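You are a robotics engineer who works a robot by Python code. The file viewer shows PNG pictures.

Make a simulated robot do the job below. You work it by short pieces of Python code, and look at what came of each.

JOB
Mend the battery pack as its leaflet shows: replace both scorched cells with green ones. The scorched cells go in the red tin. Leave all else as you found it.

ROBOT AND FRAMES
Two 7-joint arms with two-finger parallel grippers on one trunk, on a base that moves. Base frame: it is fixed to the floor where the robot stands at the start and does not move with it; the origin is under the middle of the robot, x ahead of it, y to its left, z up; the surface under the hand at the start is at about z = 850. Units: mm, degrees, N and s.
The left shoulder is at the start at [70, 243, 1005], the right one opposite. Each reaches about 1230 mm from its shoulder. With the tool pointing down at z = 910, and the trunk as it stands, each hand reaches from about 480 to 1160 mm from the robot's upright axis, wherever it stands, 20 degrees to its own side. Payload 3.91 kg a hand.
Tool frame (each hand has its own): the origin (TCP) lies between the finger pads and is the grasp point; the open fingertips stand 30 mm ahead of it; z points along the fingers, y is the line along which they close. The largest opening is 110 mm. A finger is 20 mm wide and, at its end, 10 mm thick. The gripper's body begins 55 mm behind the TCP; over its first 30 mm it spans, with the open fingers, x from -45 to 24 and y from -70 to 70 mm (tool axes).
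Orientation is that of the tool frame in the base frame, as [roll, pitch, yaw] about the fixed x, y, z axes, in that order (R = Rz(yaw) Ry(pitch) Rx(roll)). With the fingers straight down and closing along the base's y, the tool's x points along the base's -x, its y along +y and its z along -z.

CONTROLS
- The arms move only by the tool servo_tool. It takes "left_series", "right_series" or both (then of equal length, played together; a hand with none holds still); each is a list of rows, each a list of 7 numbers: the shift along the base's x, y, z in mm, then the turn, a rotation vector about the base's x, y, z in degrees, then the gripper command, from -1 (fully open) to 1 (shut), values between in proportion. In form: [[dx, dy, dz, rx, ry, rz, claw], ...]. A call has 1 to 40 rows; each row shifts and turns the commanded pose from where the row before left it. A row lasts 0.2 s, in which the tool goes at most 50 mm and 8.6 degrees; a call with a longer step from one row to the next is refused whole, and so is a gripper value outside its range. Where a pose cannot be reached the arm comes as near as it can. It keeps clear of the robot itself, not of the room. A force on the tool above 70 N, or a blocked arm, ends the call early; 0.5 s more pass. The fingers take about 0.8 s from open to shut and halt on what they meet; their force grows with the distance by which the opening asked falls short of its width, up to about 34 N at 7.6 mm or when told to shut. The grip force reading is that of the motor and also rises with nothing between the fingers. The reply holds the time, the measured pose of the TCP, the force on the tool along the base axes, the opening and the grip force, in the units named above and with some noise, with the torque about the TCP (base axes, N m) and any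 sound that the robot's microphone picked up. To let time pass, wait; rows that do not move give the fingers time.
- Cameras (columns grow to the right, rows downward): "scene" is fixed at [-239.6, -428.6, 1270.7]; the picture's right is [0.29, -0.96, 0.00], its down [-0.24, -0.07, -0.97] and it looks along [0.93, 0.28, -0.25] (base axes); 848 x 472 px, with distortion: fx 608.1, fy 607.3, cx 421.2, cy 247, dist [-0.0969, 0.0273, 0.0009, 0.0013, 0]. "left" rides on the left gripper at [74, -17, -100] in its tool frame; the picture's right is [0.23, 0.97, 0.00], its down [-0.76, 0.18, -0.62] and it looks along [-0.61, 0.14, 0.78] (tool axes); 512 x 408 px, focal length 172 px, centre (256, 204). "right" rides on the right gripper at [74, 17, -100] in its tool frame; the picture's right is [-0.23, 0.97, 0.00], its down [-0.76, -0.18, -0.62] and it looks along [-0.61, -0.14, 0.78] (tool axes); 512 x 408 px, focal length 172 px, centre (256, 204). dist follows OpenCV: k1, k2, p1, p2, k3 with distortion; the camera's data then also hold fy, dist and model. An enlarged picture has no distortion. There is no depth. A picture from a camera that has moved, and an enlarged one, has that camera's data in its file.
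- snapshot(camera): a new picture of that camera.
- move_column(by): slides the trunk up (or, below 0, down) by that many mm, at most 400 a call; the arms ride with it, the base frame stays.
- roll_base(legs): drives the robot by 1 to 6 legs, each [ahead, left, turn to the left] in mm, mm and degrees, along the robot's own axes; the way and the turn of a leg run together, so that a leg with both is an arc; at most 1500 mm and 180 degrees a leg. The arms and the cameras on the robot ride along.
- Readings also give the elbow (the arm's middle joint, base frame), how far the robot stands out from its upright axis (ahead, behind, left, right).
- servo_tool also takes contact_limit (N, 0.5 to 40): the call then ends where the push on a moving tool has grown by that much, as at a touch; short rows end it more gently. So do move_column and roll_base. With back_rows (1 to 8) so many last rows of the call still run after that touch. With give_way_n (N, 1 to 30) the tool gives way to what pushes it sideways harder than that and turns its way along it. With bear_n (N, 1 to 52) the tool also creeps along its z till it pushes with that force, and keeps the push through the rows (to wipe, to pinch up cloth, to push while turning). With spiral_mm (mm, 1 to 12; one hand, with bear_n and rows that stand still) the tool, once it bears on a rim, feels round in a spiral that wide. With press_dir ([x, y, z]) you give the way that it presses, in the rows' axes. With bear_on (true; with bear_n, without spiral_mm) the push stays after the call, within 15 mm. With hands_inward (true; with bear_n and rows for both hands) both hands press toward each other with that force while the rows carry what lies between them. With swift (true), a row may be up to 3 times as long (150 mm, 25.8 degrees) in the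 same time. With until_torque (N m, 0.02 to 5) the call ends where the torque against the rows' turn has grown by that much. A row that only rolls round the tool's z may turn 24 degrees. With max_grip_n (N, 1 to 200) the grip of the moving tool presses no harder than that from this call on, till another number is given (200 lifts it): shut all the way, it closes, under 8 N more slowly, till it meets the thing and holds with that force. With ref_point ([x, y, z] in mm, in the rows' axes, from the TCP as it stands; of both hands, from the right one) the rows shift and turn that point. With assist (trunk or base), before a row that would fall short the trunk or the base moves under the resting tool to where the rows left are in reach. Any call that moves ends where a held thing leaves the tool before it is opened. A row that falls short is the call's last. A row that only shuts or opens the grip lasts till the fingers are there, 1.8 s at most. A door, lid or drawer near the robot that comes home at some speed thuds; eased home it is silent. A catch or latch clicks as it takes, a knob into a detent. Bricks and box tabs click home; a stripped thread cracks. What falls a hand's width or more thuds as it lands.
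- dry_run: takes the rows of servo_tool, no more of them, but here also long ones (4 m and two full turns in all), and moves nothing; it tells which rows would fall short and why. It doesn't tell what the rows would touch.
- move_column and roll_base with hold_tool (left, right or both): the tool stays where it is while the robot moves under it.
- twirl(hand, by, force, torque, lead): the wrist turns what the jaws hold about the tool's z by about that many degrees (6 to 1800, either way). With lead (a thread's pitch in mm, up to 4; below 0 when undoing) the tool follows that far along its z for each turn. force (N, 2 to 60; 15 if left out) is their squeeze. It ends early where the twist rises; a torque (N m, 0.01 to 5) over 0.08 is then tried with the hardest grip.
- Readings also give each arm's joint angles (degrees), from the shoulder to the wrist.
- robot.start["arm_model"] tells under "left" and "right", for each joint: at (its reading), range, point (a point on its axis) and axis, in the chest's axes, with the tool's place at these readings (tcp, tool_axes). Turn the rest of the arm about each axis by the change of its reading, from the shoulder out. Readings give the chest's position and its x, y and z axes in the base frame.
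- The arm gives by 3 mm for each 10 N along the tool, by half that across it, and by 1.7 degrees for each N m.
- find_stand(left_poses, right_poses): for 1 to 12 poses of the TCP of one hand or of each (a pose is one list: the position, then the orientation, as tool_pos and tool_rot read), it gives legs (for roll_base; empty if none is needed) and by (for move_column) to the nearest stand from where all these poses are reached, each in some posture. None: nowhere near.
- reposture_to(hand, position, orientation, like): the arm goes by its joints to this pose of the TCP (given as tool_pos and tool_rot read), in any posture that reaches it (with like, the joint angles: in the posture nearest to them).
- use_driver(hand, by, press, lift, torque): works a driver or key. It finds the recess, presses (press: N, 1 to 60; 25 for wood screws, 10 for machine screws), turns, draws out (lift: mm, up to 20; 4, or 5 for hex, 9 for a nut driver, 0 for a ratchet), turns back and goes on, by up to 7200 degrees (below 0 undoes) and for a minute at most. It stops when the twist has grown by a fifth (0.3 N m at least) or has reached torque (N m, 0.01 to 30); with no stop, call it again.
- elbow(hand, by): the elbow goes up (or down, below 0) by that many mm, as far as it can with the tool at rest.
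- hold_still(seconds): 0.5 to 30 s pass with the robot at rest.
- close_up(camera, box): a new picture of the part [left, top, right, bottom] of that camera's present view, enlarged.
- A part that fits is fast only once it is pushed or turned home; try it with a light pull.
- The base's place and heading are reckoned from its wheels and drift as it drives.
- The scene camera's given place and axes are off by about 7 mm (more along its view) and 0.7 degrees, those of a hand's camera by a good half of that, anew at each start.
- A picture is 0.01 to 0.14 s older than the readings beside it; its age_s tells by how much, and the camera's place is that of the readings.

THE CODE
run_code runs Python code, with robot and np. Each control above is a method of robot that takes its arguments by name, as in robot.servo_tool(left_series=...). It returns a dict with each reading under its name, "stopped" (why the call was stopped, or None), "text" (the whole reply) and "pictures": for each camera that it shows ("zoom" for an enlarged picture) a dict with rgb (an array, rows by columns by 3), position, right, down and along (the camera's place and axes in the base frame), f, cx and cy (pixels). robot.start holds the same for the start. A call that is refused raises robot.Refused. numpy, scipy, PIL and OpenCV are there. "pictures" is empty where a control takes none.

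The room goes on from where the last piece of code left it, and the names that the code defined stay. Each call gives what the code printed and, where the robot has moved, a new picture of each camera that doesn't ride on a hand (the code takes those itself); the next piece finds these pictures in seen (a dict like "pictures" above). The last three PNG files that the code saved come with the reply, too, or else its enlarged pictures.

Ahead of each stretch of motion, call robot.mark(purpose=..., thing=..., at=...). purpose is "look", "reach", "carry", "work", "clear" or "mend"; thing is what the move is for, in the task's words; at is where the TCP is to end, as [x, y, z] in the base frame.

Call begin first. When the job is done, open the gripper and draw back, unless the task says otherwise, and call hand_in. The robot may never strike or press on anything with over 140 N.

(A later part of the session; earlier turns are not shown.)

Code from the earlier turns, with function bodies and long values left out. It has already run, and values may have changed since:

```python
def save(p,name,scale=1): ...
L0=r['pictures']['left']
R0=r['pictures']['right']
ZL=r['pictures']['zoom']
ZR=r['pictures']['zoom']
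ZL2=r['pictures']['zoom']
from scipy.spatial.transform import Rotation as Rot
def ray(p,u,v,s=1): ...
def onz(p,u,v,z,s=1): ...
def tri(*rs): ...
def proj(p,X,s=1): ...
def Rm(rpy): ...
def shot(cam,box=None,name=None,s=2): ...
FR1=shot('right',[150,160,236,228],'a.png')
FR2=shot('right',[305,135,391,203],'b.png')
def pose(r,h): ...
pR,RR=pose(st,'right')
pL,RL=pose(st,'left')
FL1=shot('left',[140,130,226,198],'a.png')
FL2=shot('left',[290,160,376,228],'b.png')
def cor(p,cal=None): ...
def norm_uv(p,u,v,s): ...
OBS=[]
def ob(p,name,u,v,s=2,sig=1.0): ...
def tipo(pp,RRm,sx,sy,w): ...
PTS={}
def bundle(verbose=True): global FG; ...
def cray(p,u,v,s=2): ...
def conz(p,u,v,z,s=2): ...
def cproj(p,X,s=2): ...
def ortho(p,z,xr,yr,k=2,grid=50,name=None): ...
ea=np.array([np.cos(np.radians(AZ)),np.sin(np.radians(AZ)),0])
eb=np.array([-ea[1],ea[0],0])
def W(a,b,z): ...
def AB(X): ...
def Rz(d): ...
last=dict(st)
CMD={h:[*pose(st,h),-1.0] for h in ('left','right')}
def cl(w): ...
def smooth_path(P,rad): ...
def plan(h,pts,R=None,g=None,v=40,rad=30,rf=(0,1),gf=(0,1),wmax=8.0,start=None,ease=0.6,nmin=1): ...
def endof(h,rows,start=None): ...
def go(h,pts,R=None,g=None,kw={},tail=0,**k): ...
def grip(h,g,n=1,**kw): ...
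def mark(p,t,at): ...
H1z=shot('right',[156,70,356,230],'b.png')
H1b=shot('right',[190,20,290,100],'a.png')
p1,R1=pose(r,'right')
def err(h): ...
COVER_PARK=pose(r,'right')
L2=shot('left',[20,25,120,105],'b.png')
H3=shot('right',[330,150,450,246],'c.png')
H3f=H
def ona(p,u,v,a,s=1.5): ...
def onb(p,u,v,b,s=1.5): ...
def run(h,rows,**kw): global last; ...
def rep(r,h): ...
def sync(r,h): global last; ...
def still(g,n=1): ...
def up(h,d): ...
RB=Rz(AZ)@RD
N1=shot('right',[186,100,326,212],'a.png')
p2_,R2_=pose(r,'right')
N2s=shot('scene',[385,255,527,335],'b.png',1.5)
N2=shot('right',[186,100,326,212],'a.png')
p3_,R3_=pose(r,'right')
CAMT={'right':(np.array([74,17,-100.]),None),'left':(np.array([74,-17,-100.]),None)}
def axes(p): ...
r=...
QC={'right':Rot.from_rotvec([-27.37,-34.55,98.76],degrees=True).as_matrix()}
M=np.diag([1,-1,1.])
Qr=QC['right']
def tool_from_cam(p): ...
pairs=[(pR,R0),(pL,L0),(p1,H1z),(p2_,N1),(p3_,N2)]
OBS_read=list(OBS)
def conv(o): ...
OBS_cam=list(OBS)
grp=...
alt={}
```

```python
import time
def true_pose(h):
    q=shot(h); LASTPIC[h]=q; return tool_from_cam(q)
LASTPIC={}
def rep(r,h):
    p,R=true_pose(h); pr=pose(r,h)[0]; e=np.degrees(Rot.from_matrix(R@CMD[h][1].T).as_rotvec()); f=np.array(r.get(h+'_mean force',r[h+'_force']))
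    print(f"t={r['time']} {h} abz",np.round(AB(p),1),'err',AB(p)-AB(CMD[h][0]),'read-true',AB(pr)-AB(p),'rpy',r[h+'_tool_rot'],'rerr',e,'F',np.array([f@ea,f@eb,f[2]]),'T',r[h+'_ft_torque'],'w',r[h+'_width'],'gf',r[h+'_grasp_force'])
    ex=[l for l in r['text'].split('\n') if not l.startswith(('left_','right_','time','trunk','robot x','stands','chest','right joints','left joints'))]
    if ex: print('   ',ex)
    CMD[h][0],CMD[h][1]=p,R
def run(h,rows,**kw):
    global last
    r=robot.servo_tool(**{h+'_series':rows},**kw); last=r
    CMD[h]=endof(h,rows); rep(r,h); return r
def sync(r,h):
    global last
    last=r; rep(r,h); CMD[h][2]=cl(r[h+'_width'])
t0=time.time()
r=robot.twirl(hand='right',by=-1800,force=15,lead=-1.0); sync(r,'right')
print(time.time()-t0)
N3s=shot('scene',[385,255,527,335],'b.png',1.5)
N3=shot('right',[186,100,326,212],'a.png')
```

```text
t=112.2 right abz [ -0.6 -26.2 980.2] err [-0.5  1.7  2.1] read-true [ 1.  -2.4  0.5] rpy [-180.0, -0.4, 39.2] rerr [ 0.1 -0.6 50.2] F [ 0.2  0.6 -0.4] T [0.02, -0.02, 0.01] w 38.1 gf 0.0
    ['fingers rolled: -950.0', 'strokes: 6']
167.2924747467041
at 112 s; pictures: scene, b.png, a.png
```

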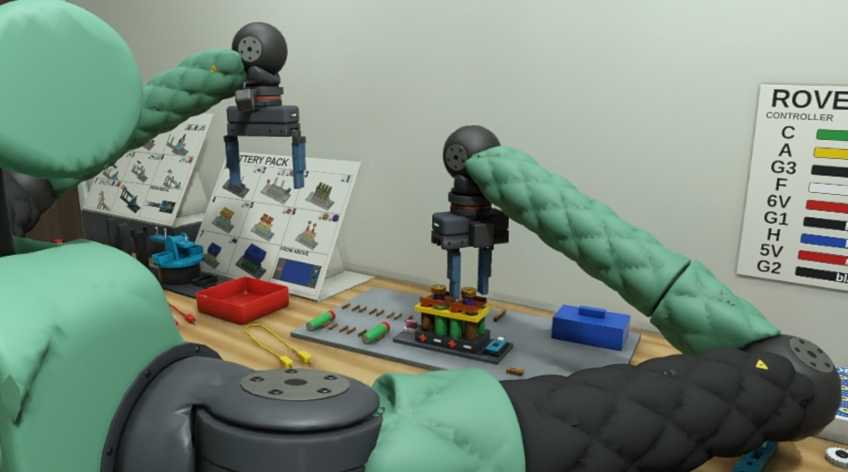

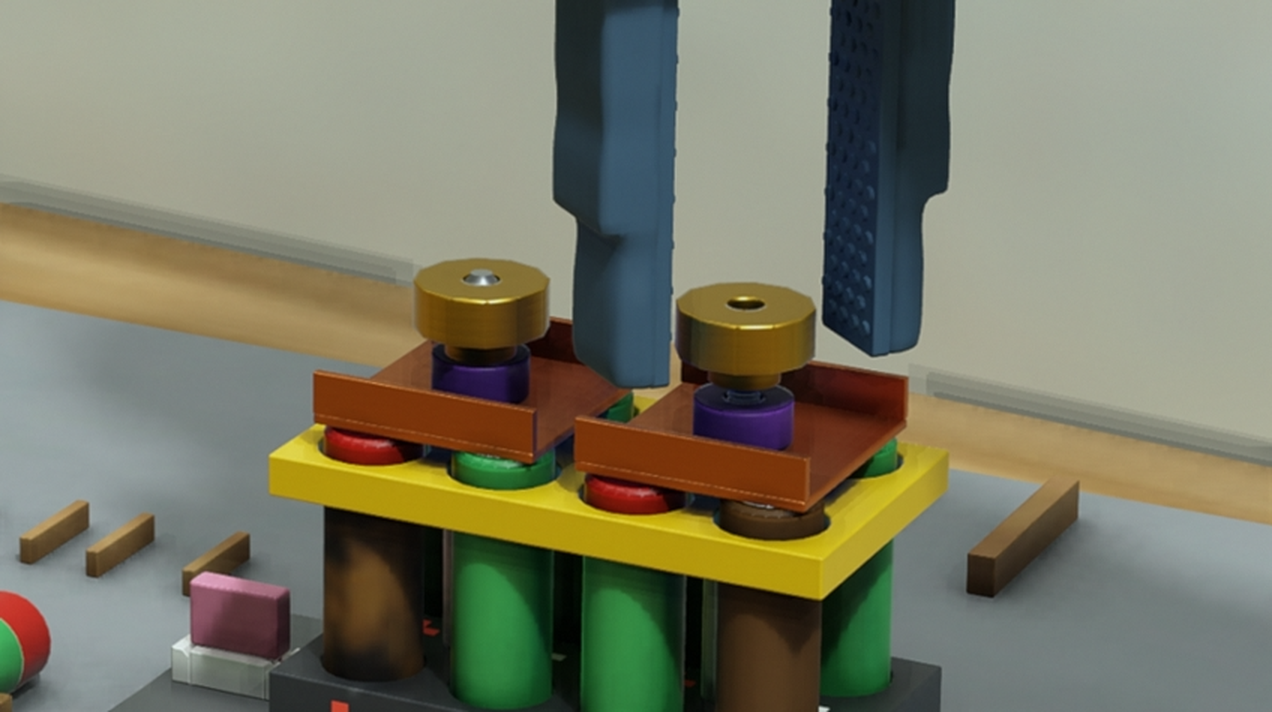

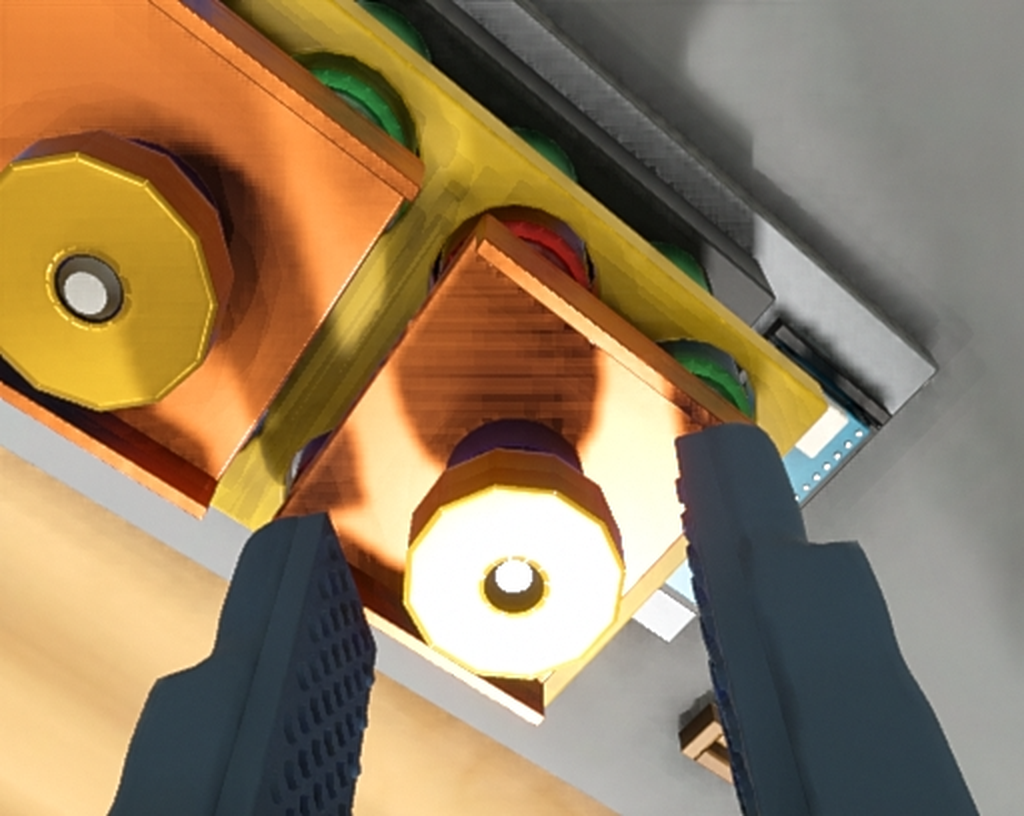

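```python
r=robot.twirl(hand='right',by=-1800,force=15,lead=-1.0); sync(r,'right')
print(r['right_joint angles'],r['right_elbow'])
N3s=shot('scene',[385,255,527,335],'b.png',1.5)
N3=shot('right',[186,100,326,212],'a.png')
```

```text
t=176.9 right abz [ -0.8 -27.4 989.5] err [-0.2 -1.2  9.4] read-true [ 2.1 -1.5 -0.3] rpy [-179.9, 0.7, -66.6] rerr [   0.3    1.1 -105.7] F [-0.8  0.3 -0.5] T [0.01, 0.02, 0.0] w 24.3 gf 12.1
    ['fingers rolled: -674.0', 'strokes: 6', 'stopped: it has come off its thread and is still held']
[90.6, 55.2, -68.4, 119.6, 101.6, -108.2, -47.1] [409.0, -664.5, 1018.0]
at 177 s; pictures: scene, b.png, a.png
```

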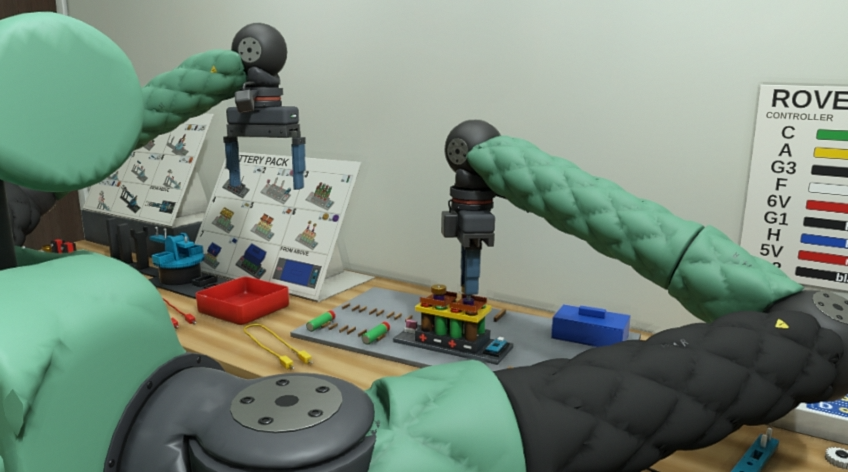

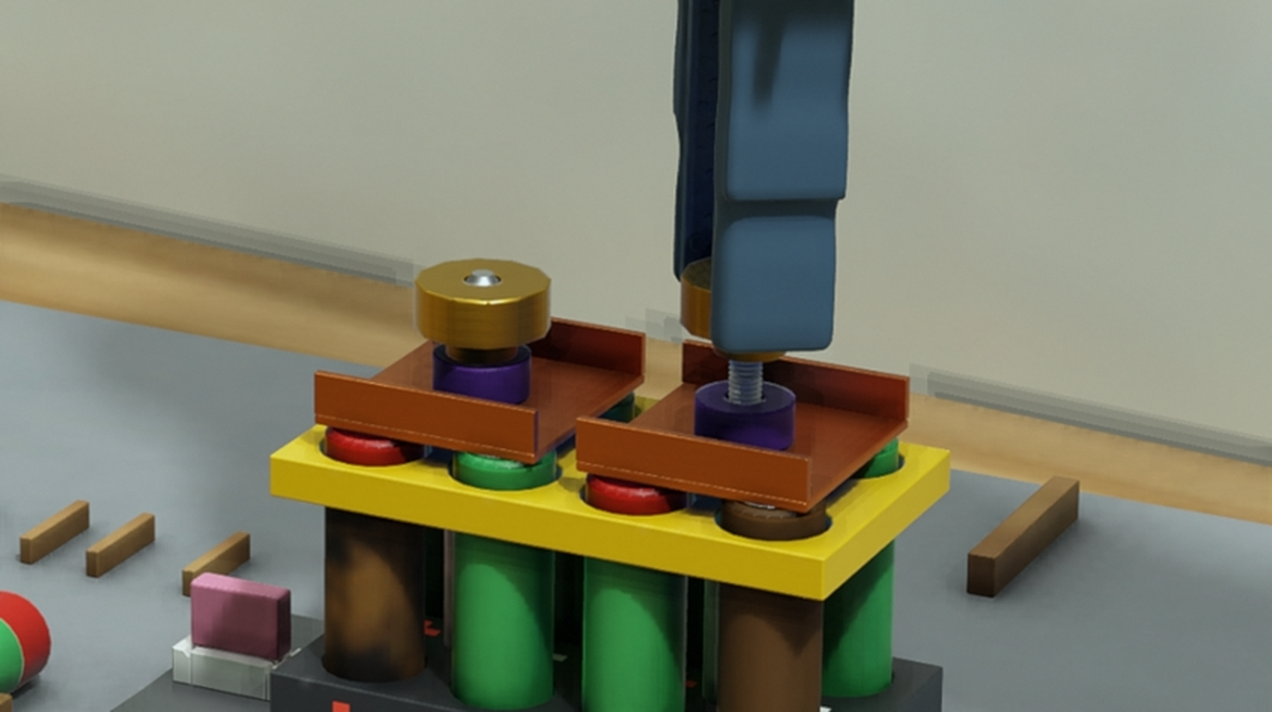

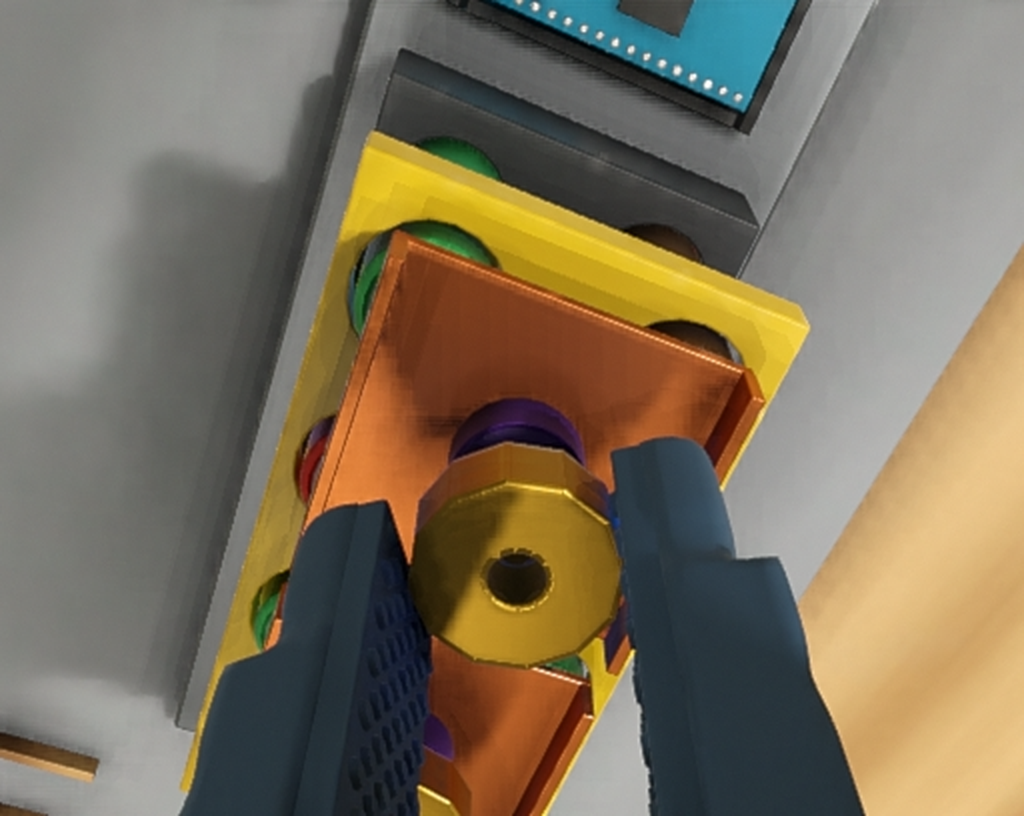

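```python
CMD['right'][2]=1.0
mark('carry','right brass nut',W(160,-90,899))
r=go('right',[up('right',35),W(160,-90,1020),W(160,-90,905)],RB,rad=[14,60],rf=(0.15,0.85),kw=dict(max_grip_n=15))
r=go('right',[up('right',-12)],v=2.5,ease=0,kw=dict(contact_limit=2.5))
P1=shot('right',[186,100,326,212],'a.png')
P1s=shot('scene',[470,280,612,360],'b.png',1.5)
```

```text
t=183.3 right abz [161.9 -89.6 903.8] err [ 1.9  0.4 -1.2] read-true [-2.  -0.7 -0.7] rpy [-180.0, -0.1, 169.5] rerr [0.  0.1 0.4] F [ 0.4  0.6 -1.1] T [-0.01, 0.01, 0.0] w 24.3 gf 12.9
t=184.8 right abz [160.8 -89.1 896.9] err [-1.1  0.5  5.1] read-true [-1.  -2.9  0.8] rpy [-180.0, -0.1, 169.5] rerr [0.1 0.  0. ] F [-0.4 -1.4 -0.1] T [0.02, -0.04, -0.04] w 24.3 gf 12.0
    ["stopped in row 5 (right hand): the force on the tool changed by as much as was asked; the commanded pose now lies on the row's line, as far along as the tool got"]
at 185 s; pictures: scene, a.png, b.png
```

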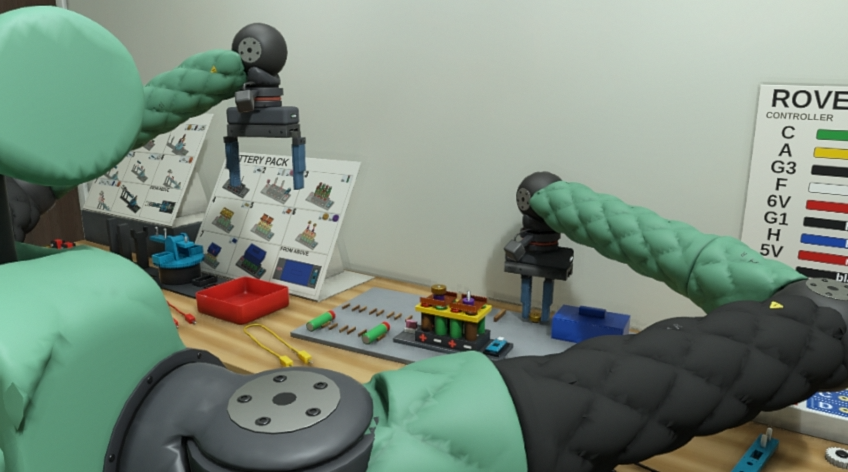

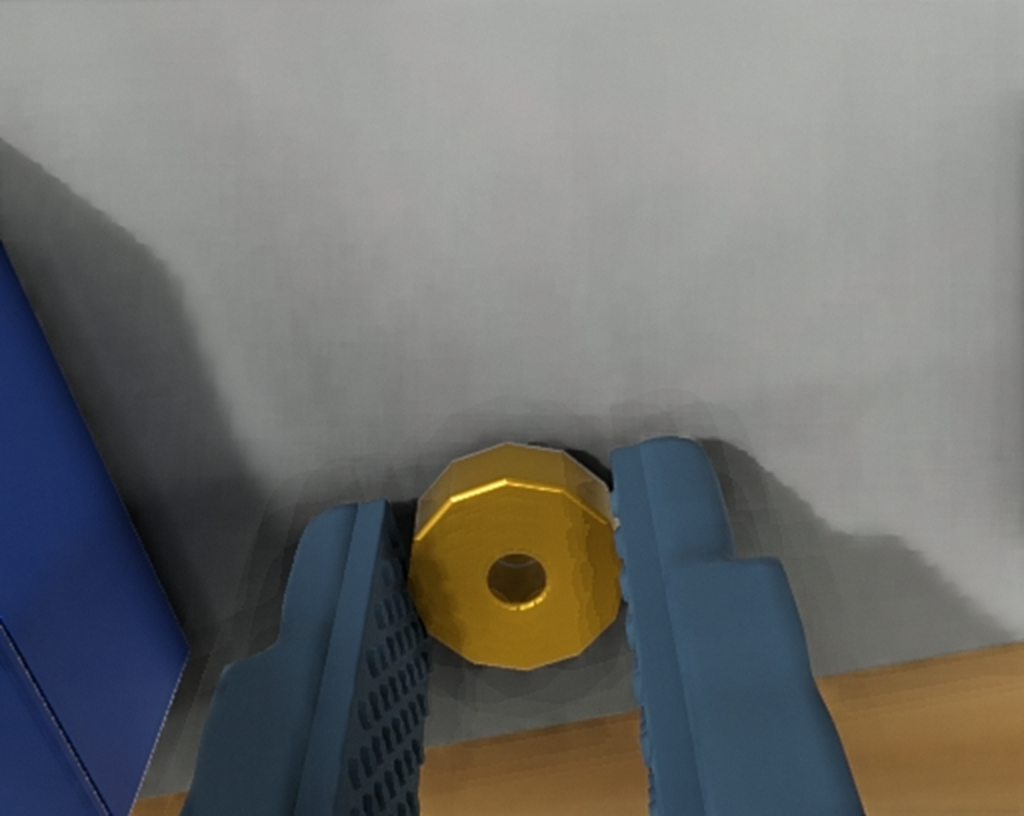

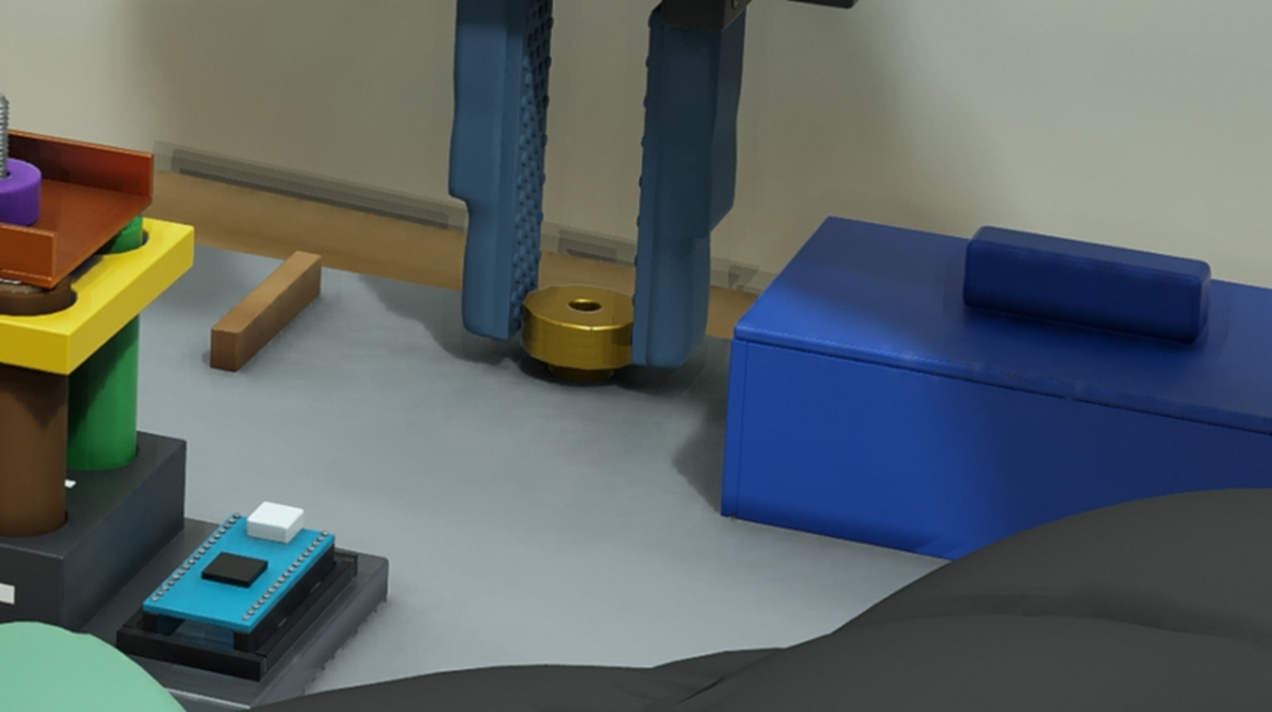

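```python
PARK={'nutR':CMD['right'][0].copy()}
mark('clear','right brass nut',up('right',30))
grip('right',cl(36))
P1=shot('right',[186,100,326,212])
mark('reach','left brass nut',W(0,26,976))
r=go('right',[up('right',120),W(0.3,25.7,1020),W(0.3,25.7,996)],RB,cl(36),rad=[60,22])
N4=shot('right',[150,90,326,230],'a.png')
N4s=shot('scene',[385,255,527,335],'b.png',1.5)
```

```text
t=185.5 right abz [162.1 -89.3 897.1] err [ 1.3 -0.2  0.2] read-true [-1.2 -1.3  0. ] rpy [-180.0, -0.2, 169.5] rerr [-0.  0.  0.] F [-0.1  0.2 -0.1] T [0.01, -0.04, 0.0] w 35.9 gf 0.1
t=188.6 right abz [ -1.   26.  995.9] err [-1.3  0.3 -0.1] read-true [ 0.  -1.5  1.4] rpy [179.9, 0.0, 169.0] rerr [ 0.1 -0.  -0.2] F [0.9 0.9 0.2] T [-0.01, 0.0, 0.01] w 35.9 gf 0.0
at 189 s; pictures: scene, a.png, b.png
```

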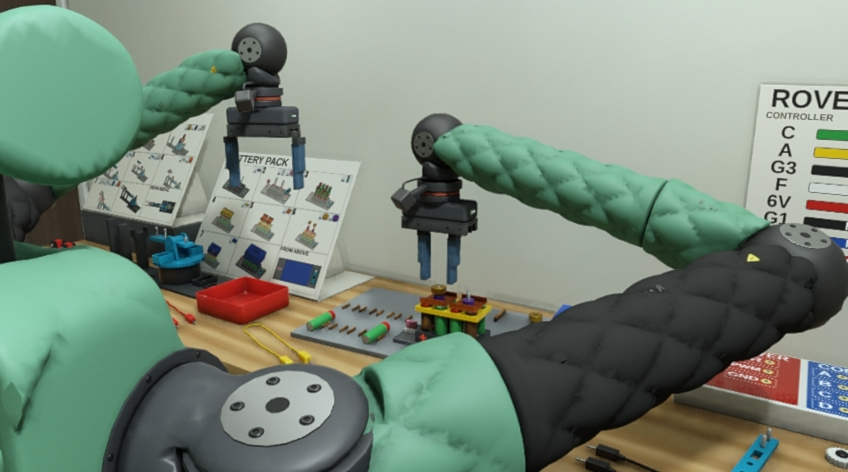

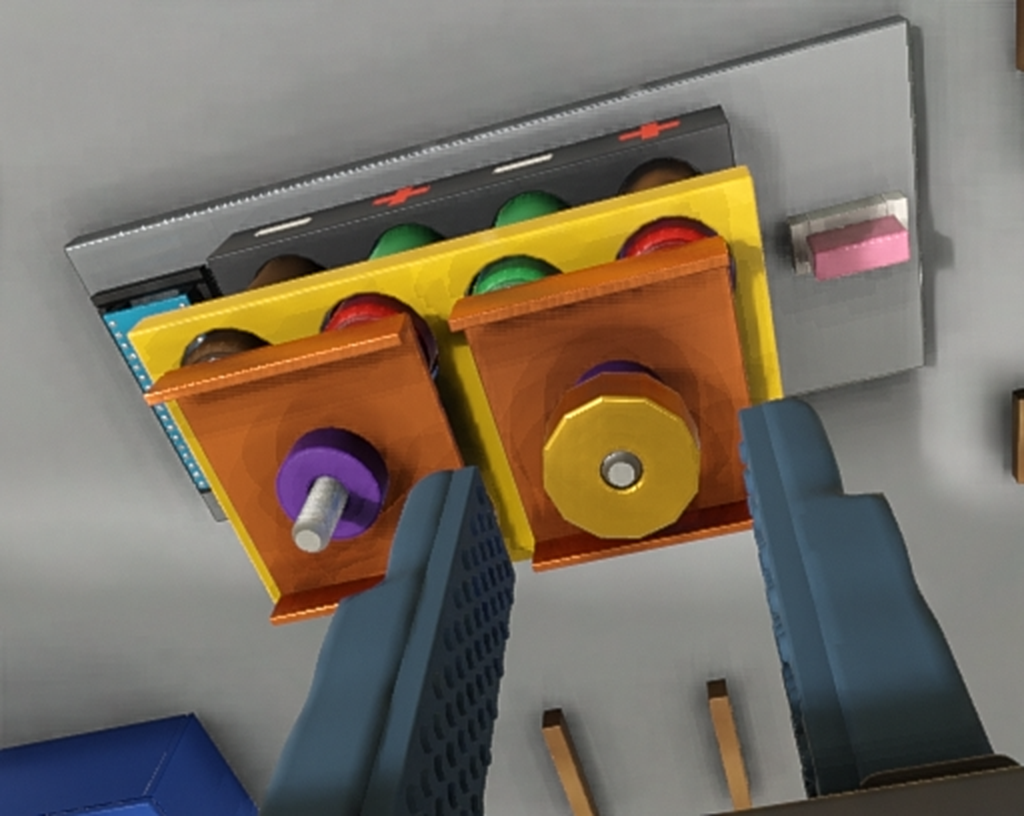

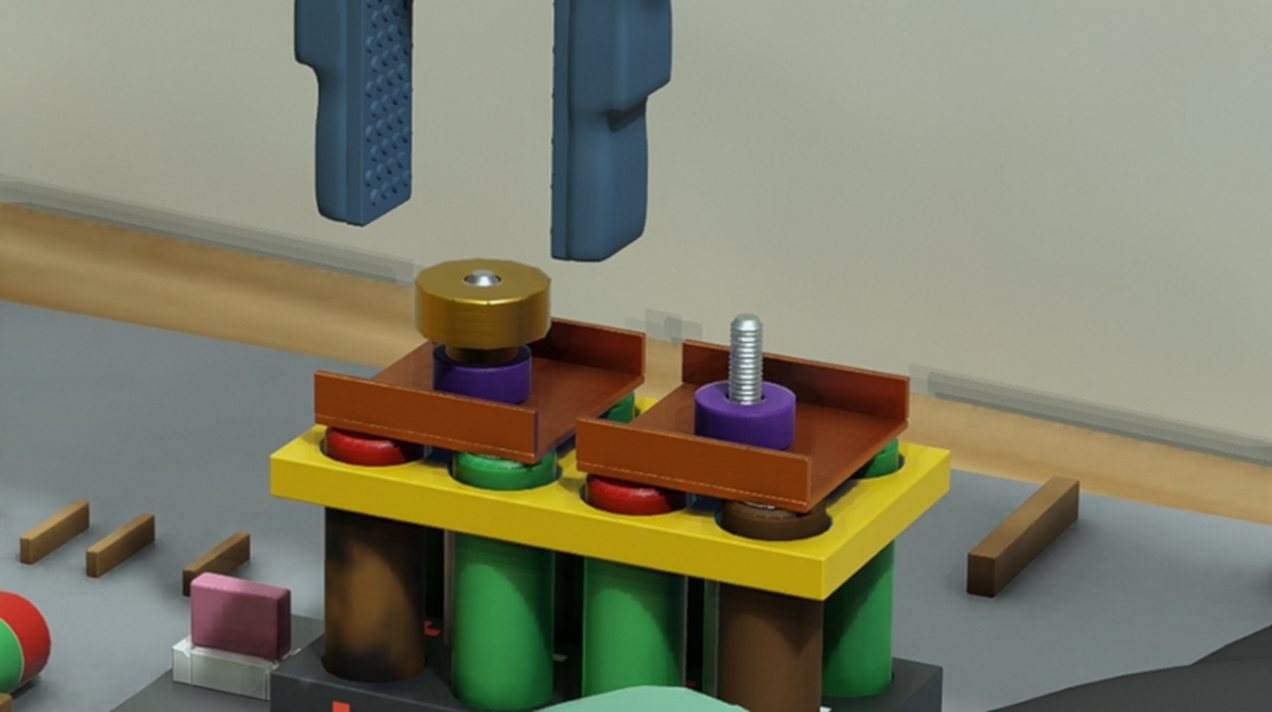

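```python
print(AB(conz(N4,621,472,958.4)),AB(conz(N4,308,540,958.4)))
print(AB(tri(cray(N4,621,472),cray(N4s,482,274,1.5))[0]),AB(tri(cray(N4,308,540),cray(N4s,746,318,1.5))[0]))
print('base',AB(conz(N4,65,248,867.6)),AB(conz(N4,908,19,867.6)),AB(conz(N4,923,366,867.6)))
t=(conz(N4,621,472,958.4)+tri(cray(N4,621,472),cray(N4s,482,274,1.5))[0])/2
r=go('right',[[t[0],t[1],976.5]],RB,v=12,tail=1)
mark('work','left brass nut',W(0,26,989))
r=robot.twirl(hand='right',by=-1800,force=15,lead=-1.0); sync(r,'right')
N5s=shot('scene',[385,255,527,335],'b.png',1.5)
```

```text
[ -1.5  26.1 958.4] [ -1.5 -25.6 958.4]
[ -0.9  25.6 958. ] [ -0.8 -26.3 957.7]
base [-36.4 -90.5 867.6] [-36.5  91.9 867.6] [ 34.8  91.4 867.6]
t=189.3 right abz [  0.1  25.3 976.2] err [ 1.3 -0.5 -0.3] read-true [-1.8 -0.6  0.1] rpy [179.9, -0.1, 168.9] rerr [ 0.1 -0.  -0.2] F [-0.5  0.4 -0.3] T [0.01, -0.01, 0.01] w 35.9 gf 0.1
t=250.2 right abz [  0.1  25.8 979.4] err [0.1 0.5 3.3] read-true [ 0.8 -1.1 -0.2] rpy [-179.9, -0.7, 38.7] rerr [   0.8    0.3 -130.2] F [-0.1  0.1 -0. ] T [0.04, -0.03, 0.0] w 38.2 gf 0.1
    ['fingers rolled: -950.0', 'strokes: 6']
at 250 s; pictures: scene, b.png
```

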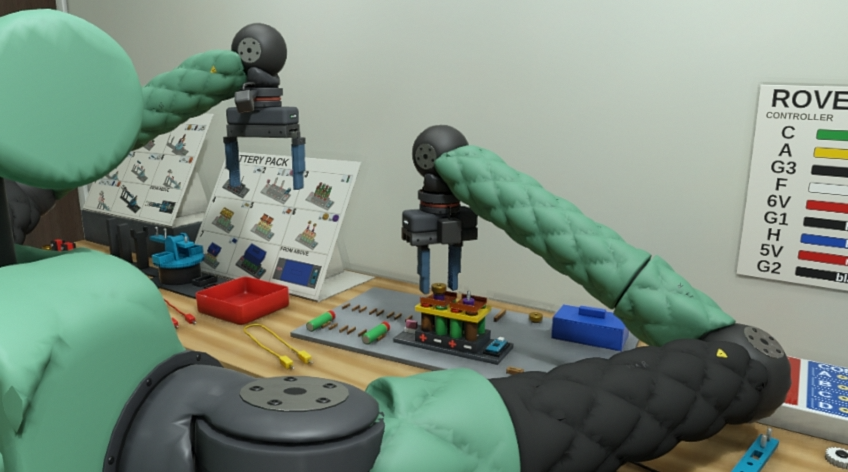

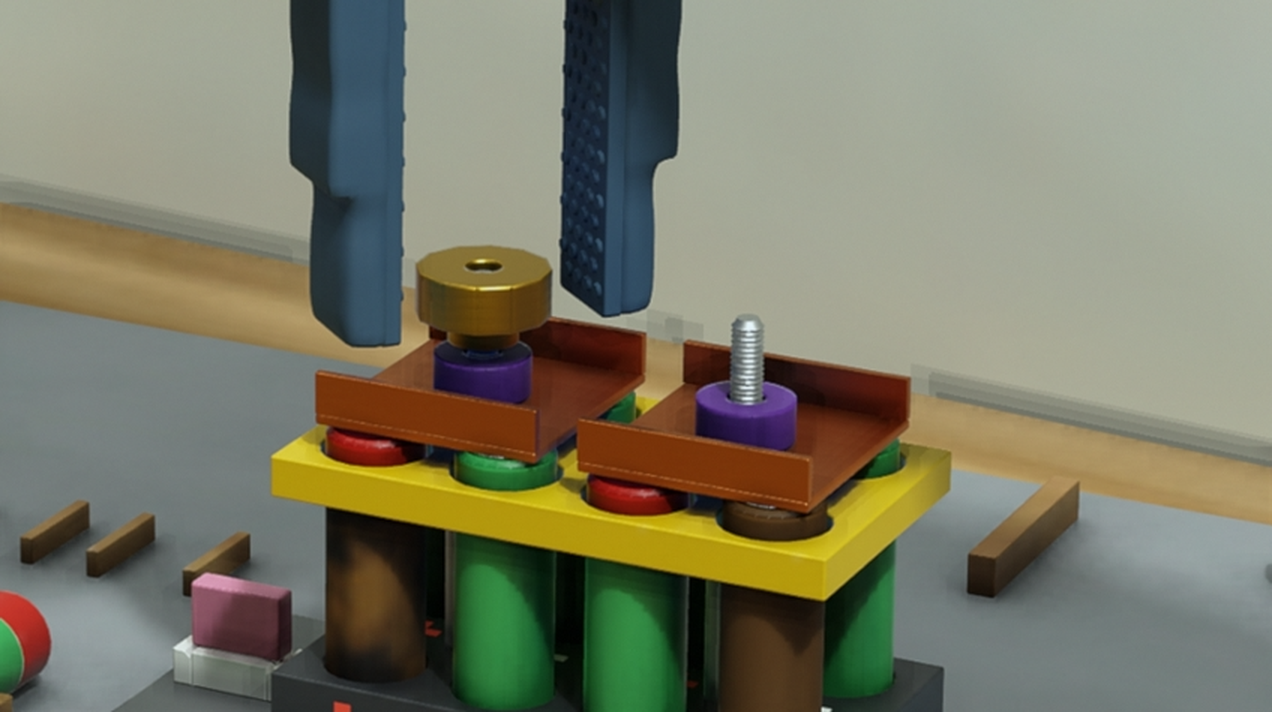

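```python
r=robot.twirl(hand='right',by=-1800,force=15,lead=-1.0); sync(r,'right')
N5s=shot('scene',[385,255,527,335],'b.png',1.5)
N5=shot('right',[186,100,326,212],'a.png')
```

```text
t=292.8 right abz [  0.4  24.4 986.6] err [ 0.3 -1.4  7.2] read-true [ 0.9 -0.2  0.7] rpy [-179.5, -0.3, 38.5] rerr [ 0.2  0.7 -0.2] F [-1.  -0.5  0.4] T [0.03, -0.02, 0.01] w 24.2 gf 12.3
    ['fingers rolled: -540.0', 'strokes: 4', 'stopped: it has come off its thread and is still held']
at 293 s; pictures: scene, b.png, a.png
```

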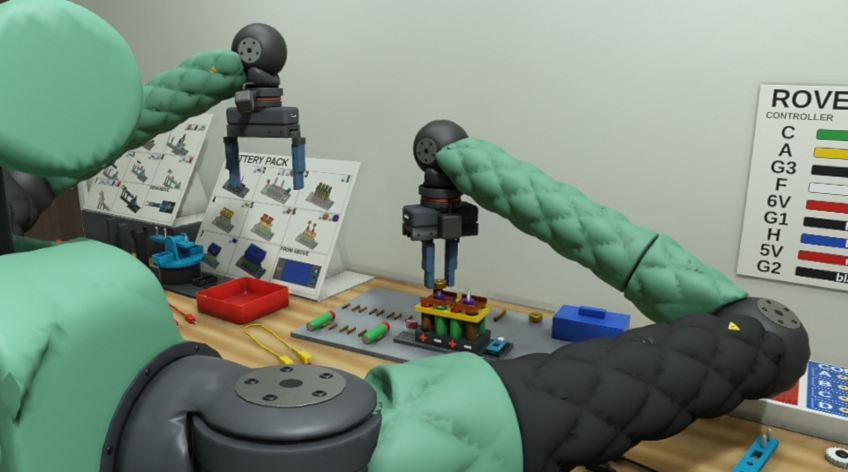

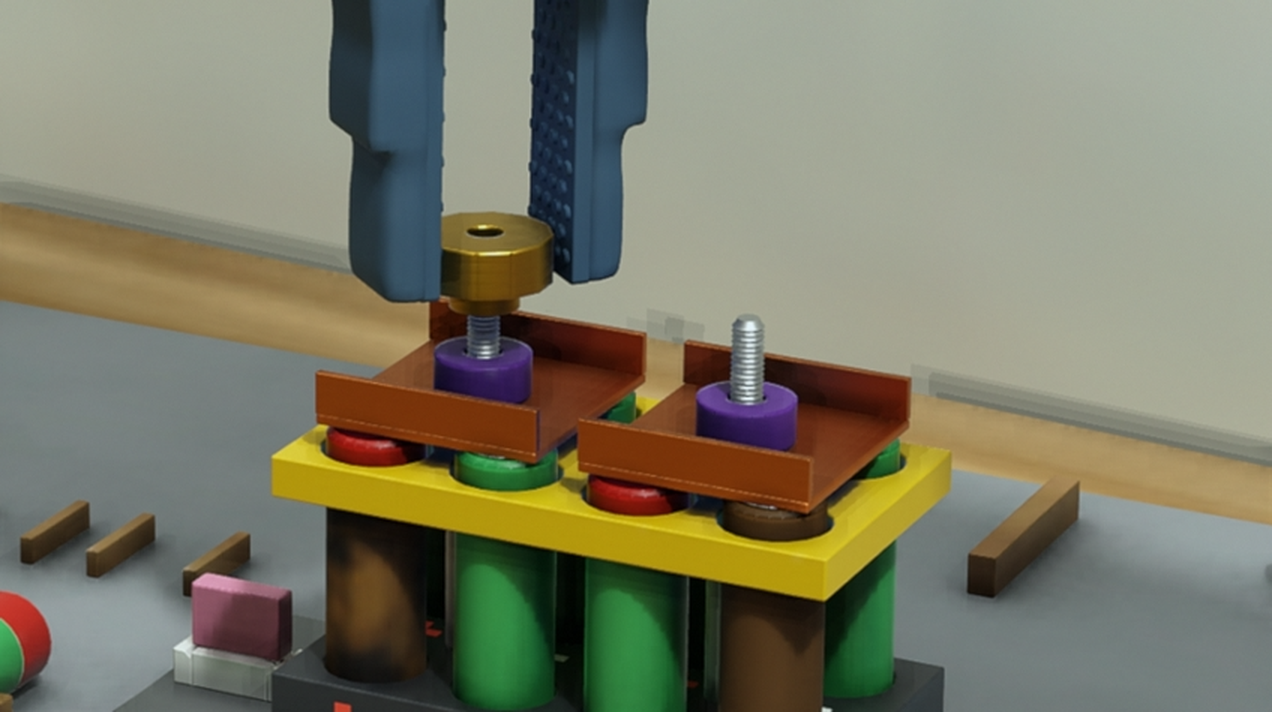

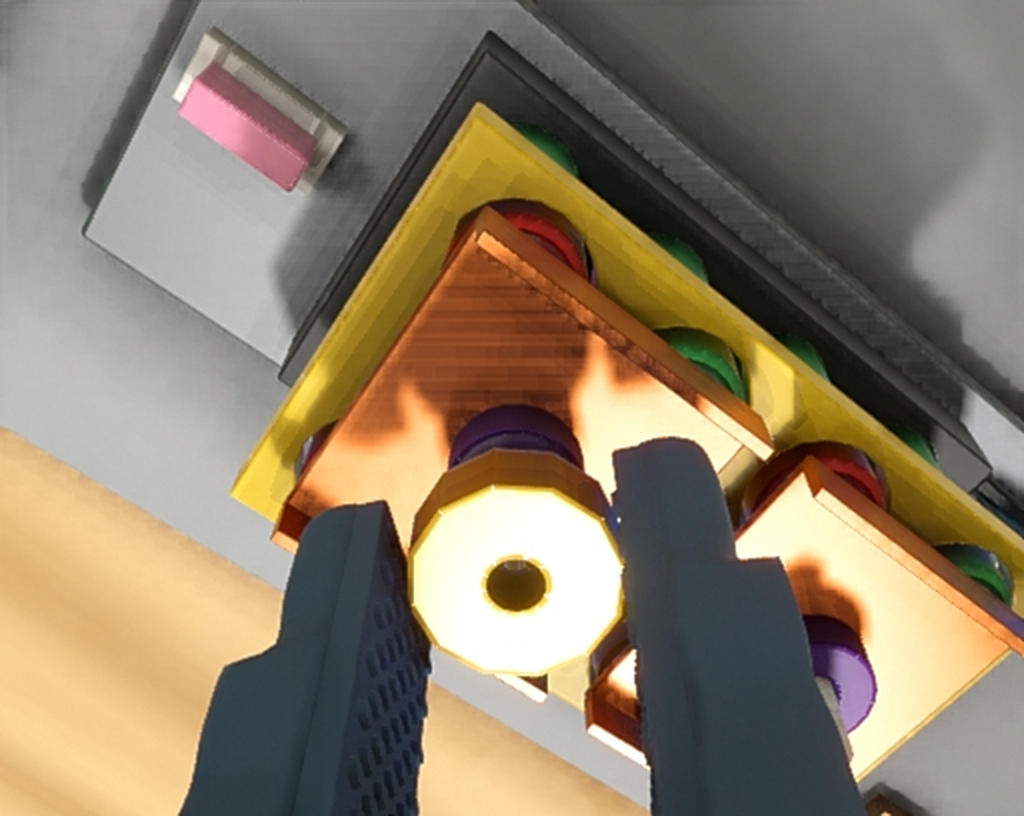

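```python
RB2=Rz(180)@RB
CMD['right'][2]=1.0
mark('carry','left brass nut',W(124,-90,896))
r=go('right',[up('right',38),W(124,-90,1020),W(124,-90,903)],RB2,rad=[14,50],rf=(0.15,0.85),kw=dict(max_grip_n=15))
r=go('right',[up('right',-12)],v=2.5,ease=0,kw=dict(contact_limit=2.5))
P2=shot('right',[186,100,326,212],'a.png')
P2s=shot('scene',[470,280,612,360],'b.png',1.5)
```

```text
t=295.6 right abz [122.9 -91.1 902.6] err [-1.1 -1.1 -0.4] read-true [0.7 0.8 0.8] rpy [180.0, 0.0, -10.6] rerr [-0.   0.1  0.3] F [1.  0.7 0. ] T [-0.01, 0.01, 0.02] w 24.2 gf 12.7
t=297.1 right abz [124.1 -91.6 896.4] err [ 1.2 -0.5  5.8] read-true [ 0.   1.1 -1. ] rpy [180.0, 0.0, -10.5] rerr [-0.1  0.  -0.1] F [ 0.4  0.1 -0.6] T [0.02, -0.01, 0.02] w 24.2 gf 12.4
    ["stopped in row 5 (right hand): the force on the tool changed by as much as was asked; the commanded pose now lies on the row's line, as far along as the tool got"]
at 297 s; pictures: scene, a.png, b.png
```

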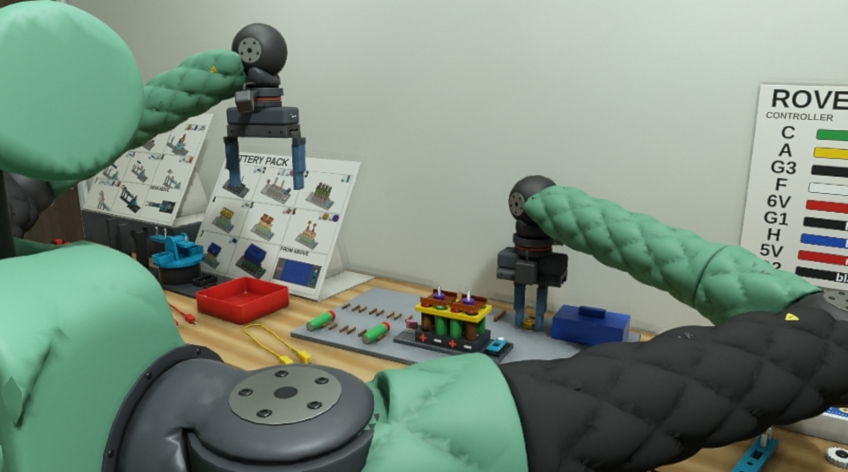

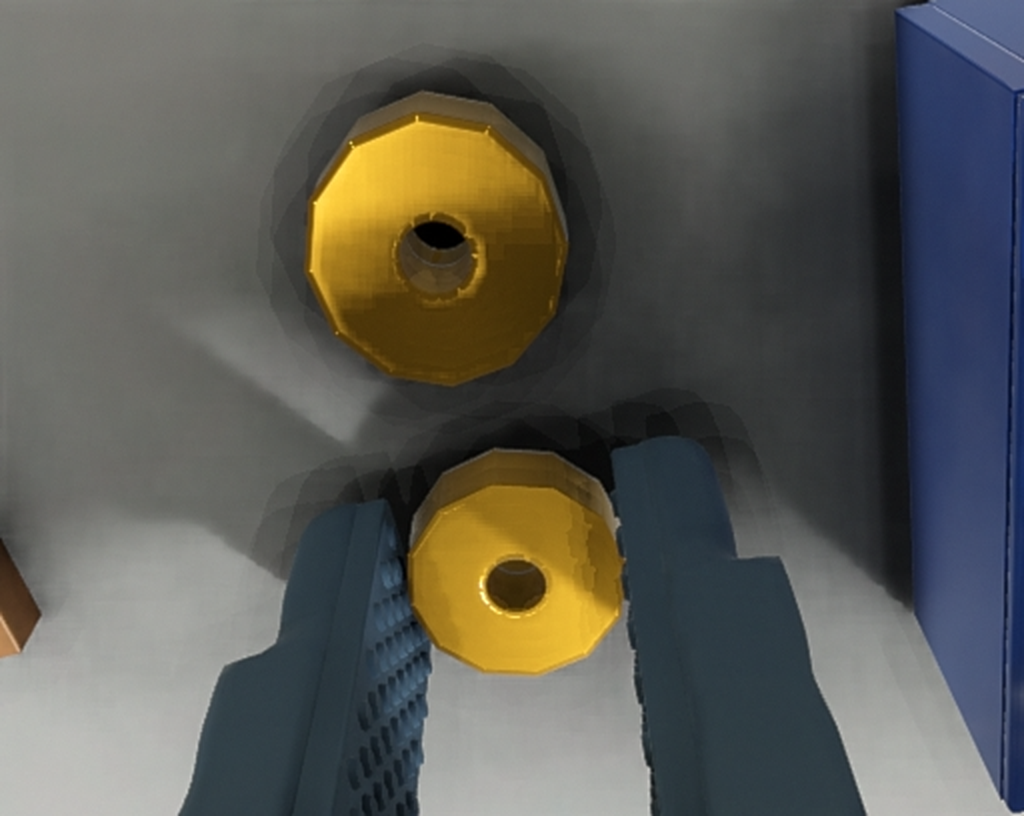

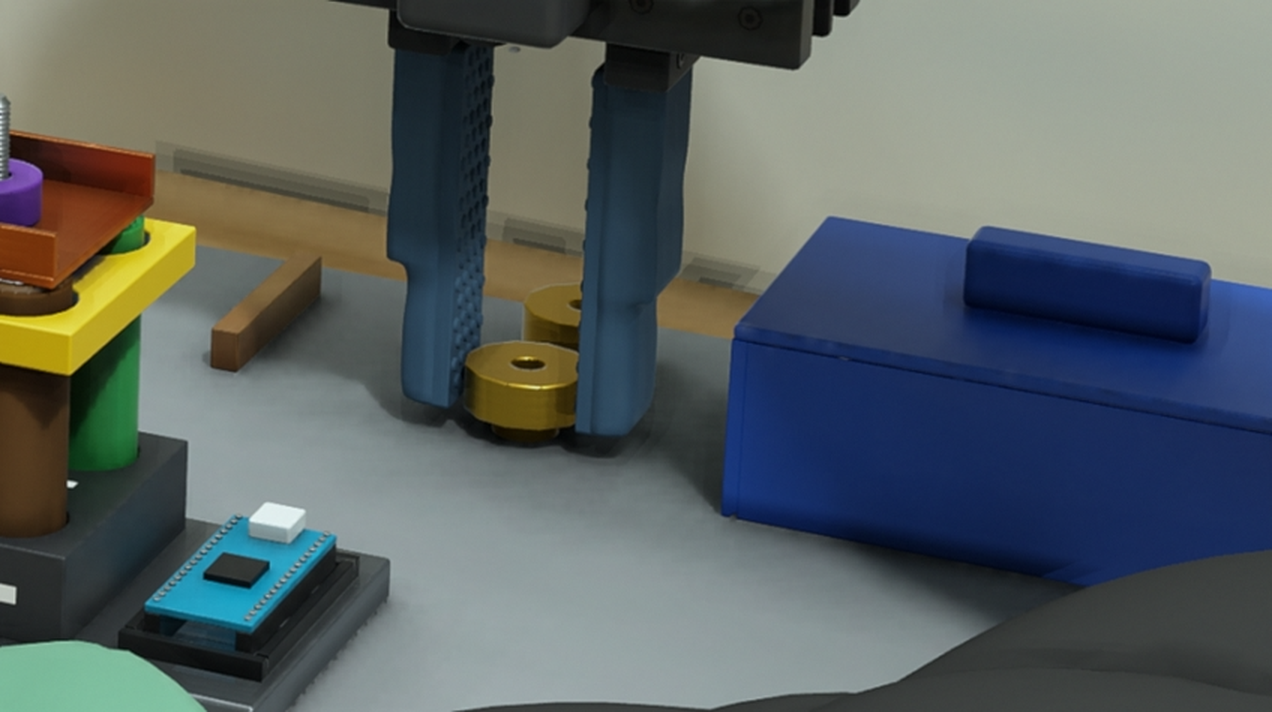

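```python
PARK['nutL']=CMD['right'][0].copy()
mark('clear','left brass nut',up('right',30))
grip('right',cl(34))
P2=shot('right',[186,100,326,212])
mark('reach','left purple spacer',W(0,26,967))
r=go('right',[up('right',118),W(-0.3,25.5,1015),W(-0.3,25.5,985)],RB2,cl(30),rad=[55,25],gf=(0.3,0.8))
N6=shot('right',[170,90,346,230],'a.png')
N6s=shot('scene',[385,255,527,335],'b.png',1.5)
```

```text
t=297.9 right abz [123.8 -91.9 896.5] err [-0.3 -0.3  0.2] read-true [-0.   1.1 -0.9] rpy [-179.9, 0.1, -10.5] rerr [0. 0. 0.] F [ 0.2 -0.  -0.5] T [0.0, 0.0, 0.0] w 34.4 gf 0.0
t=300.8 right abz [ -1.6  27.1 983.5] err [-1.3  1.6 -1.5] read-true [ 0.3  0.1 -1.6] rpy [179.9, 0.0, -11.0] rerr [-0.1  0.  -0.2] F [ 0.1 -0.4 -0.9] T [0.0, -0.01, -0.01] w 30.2 gf 0.1
at 301 s; pictures: scene, a.png, b.png
```

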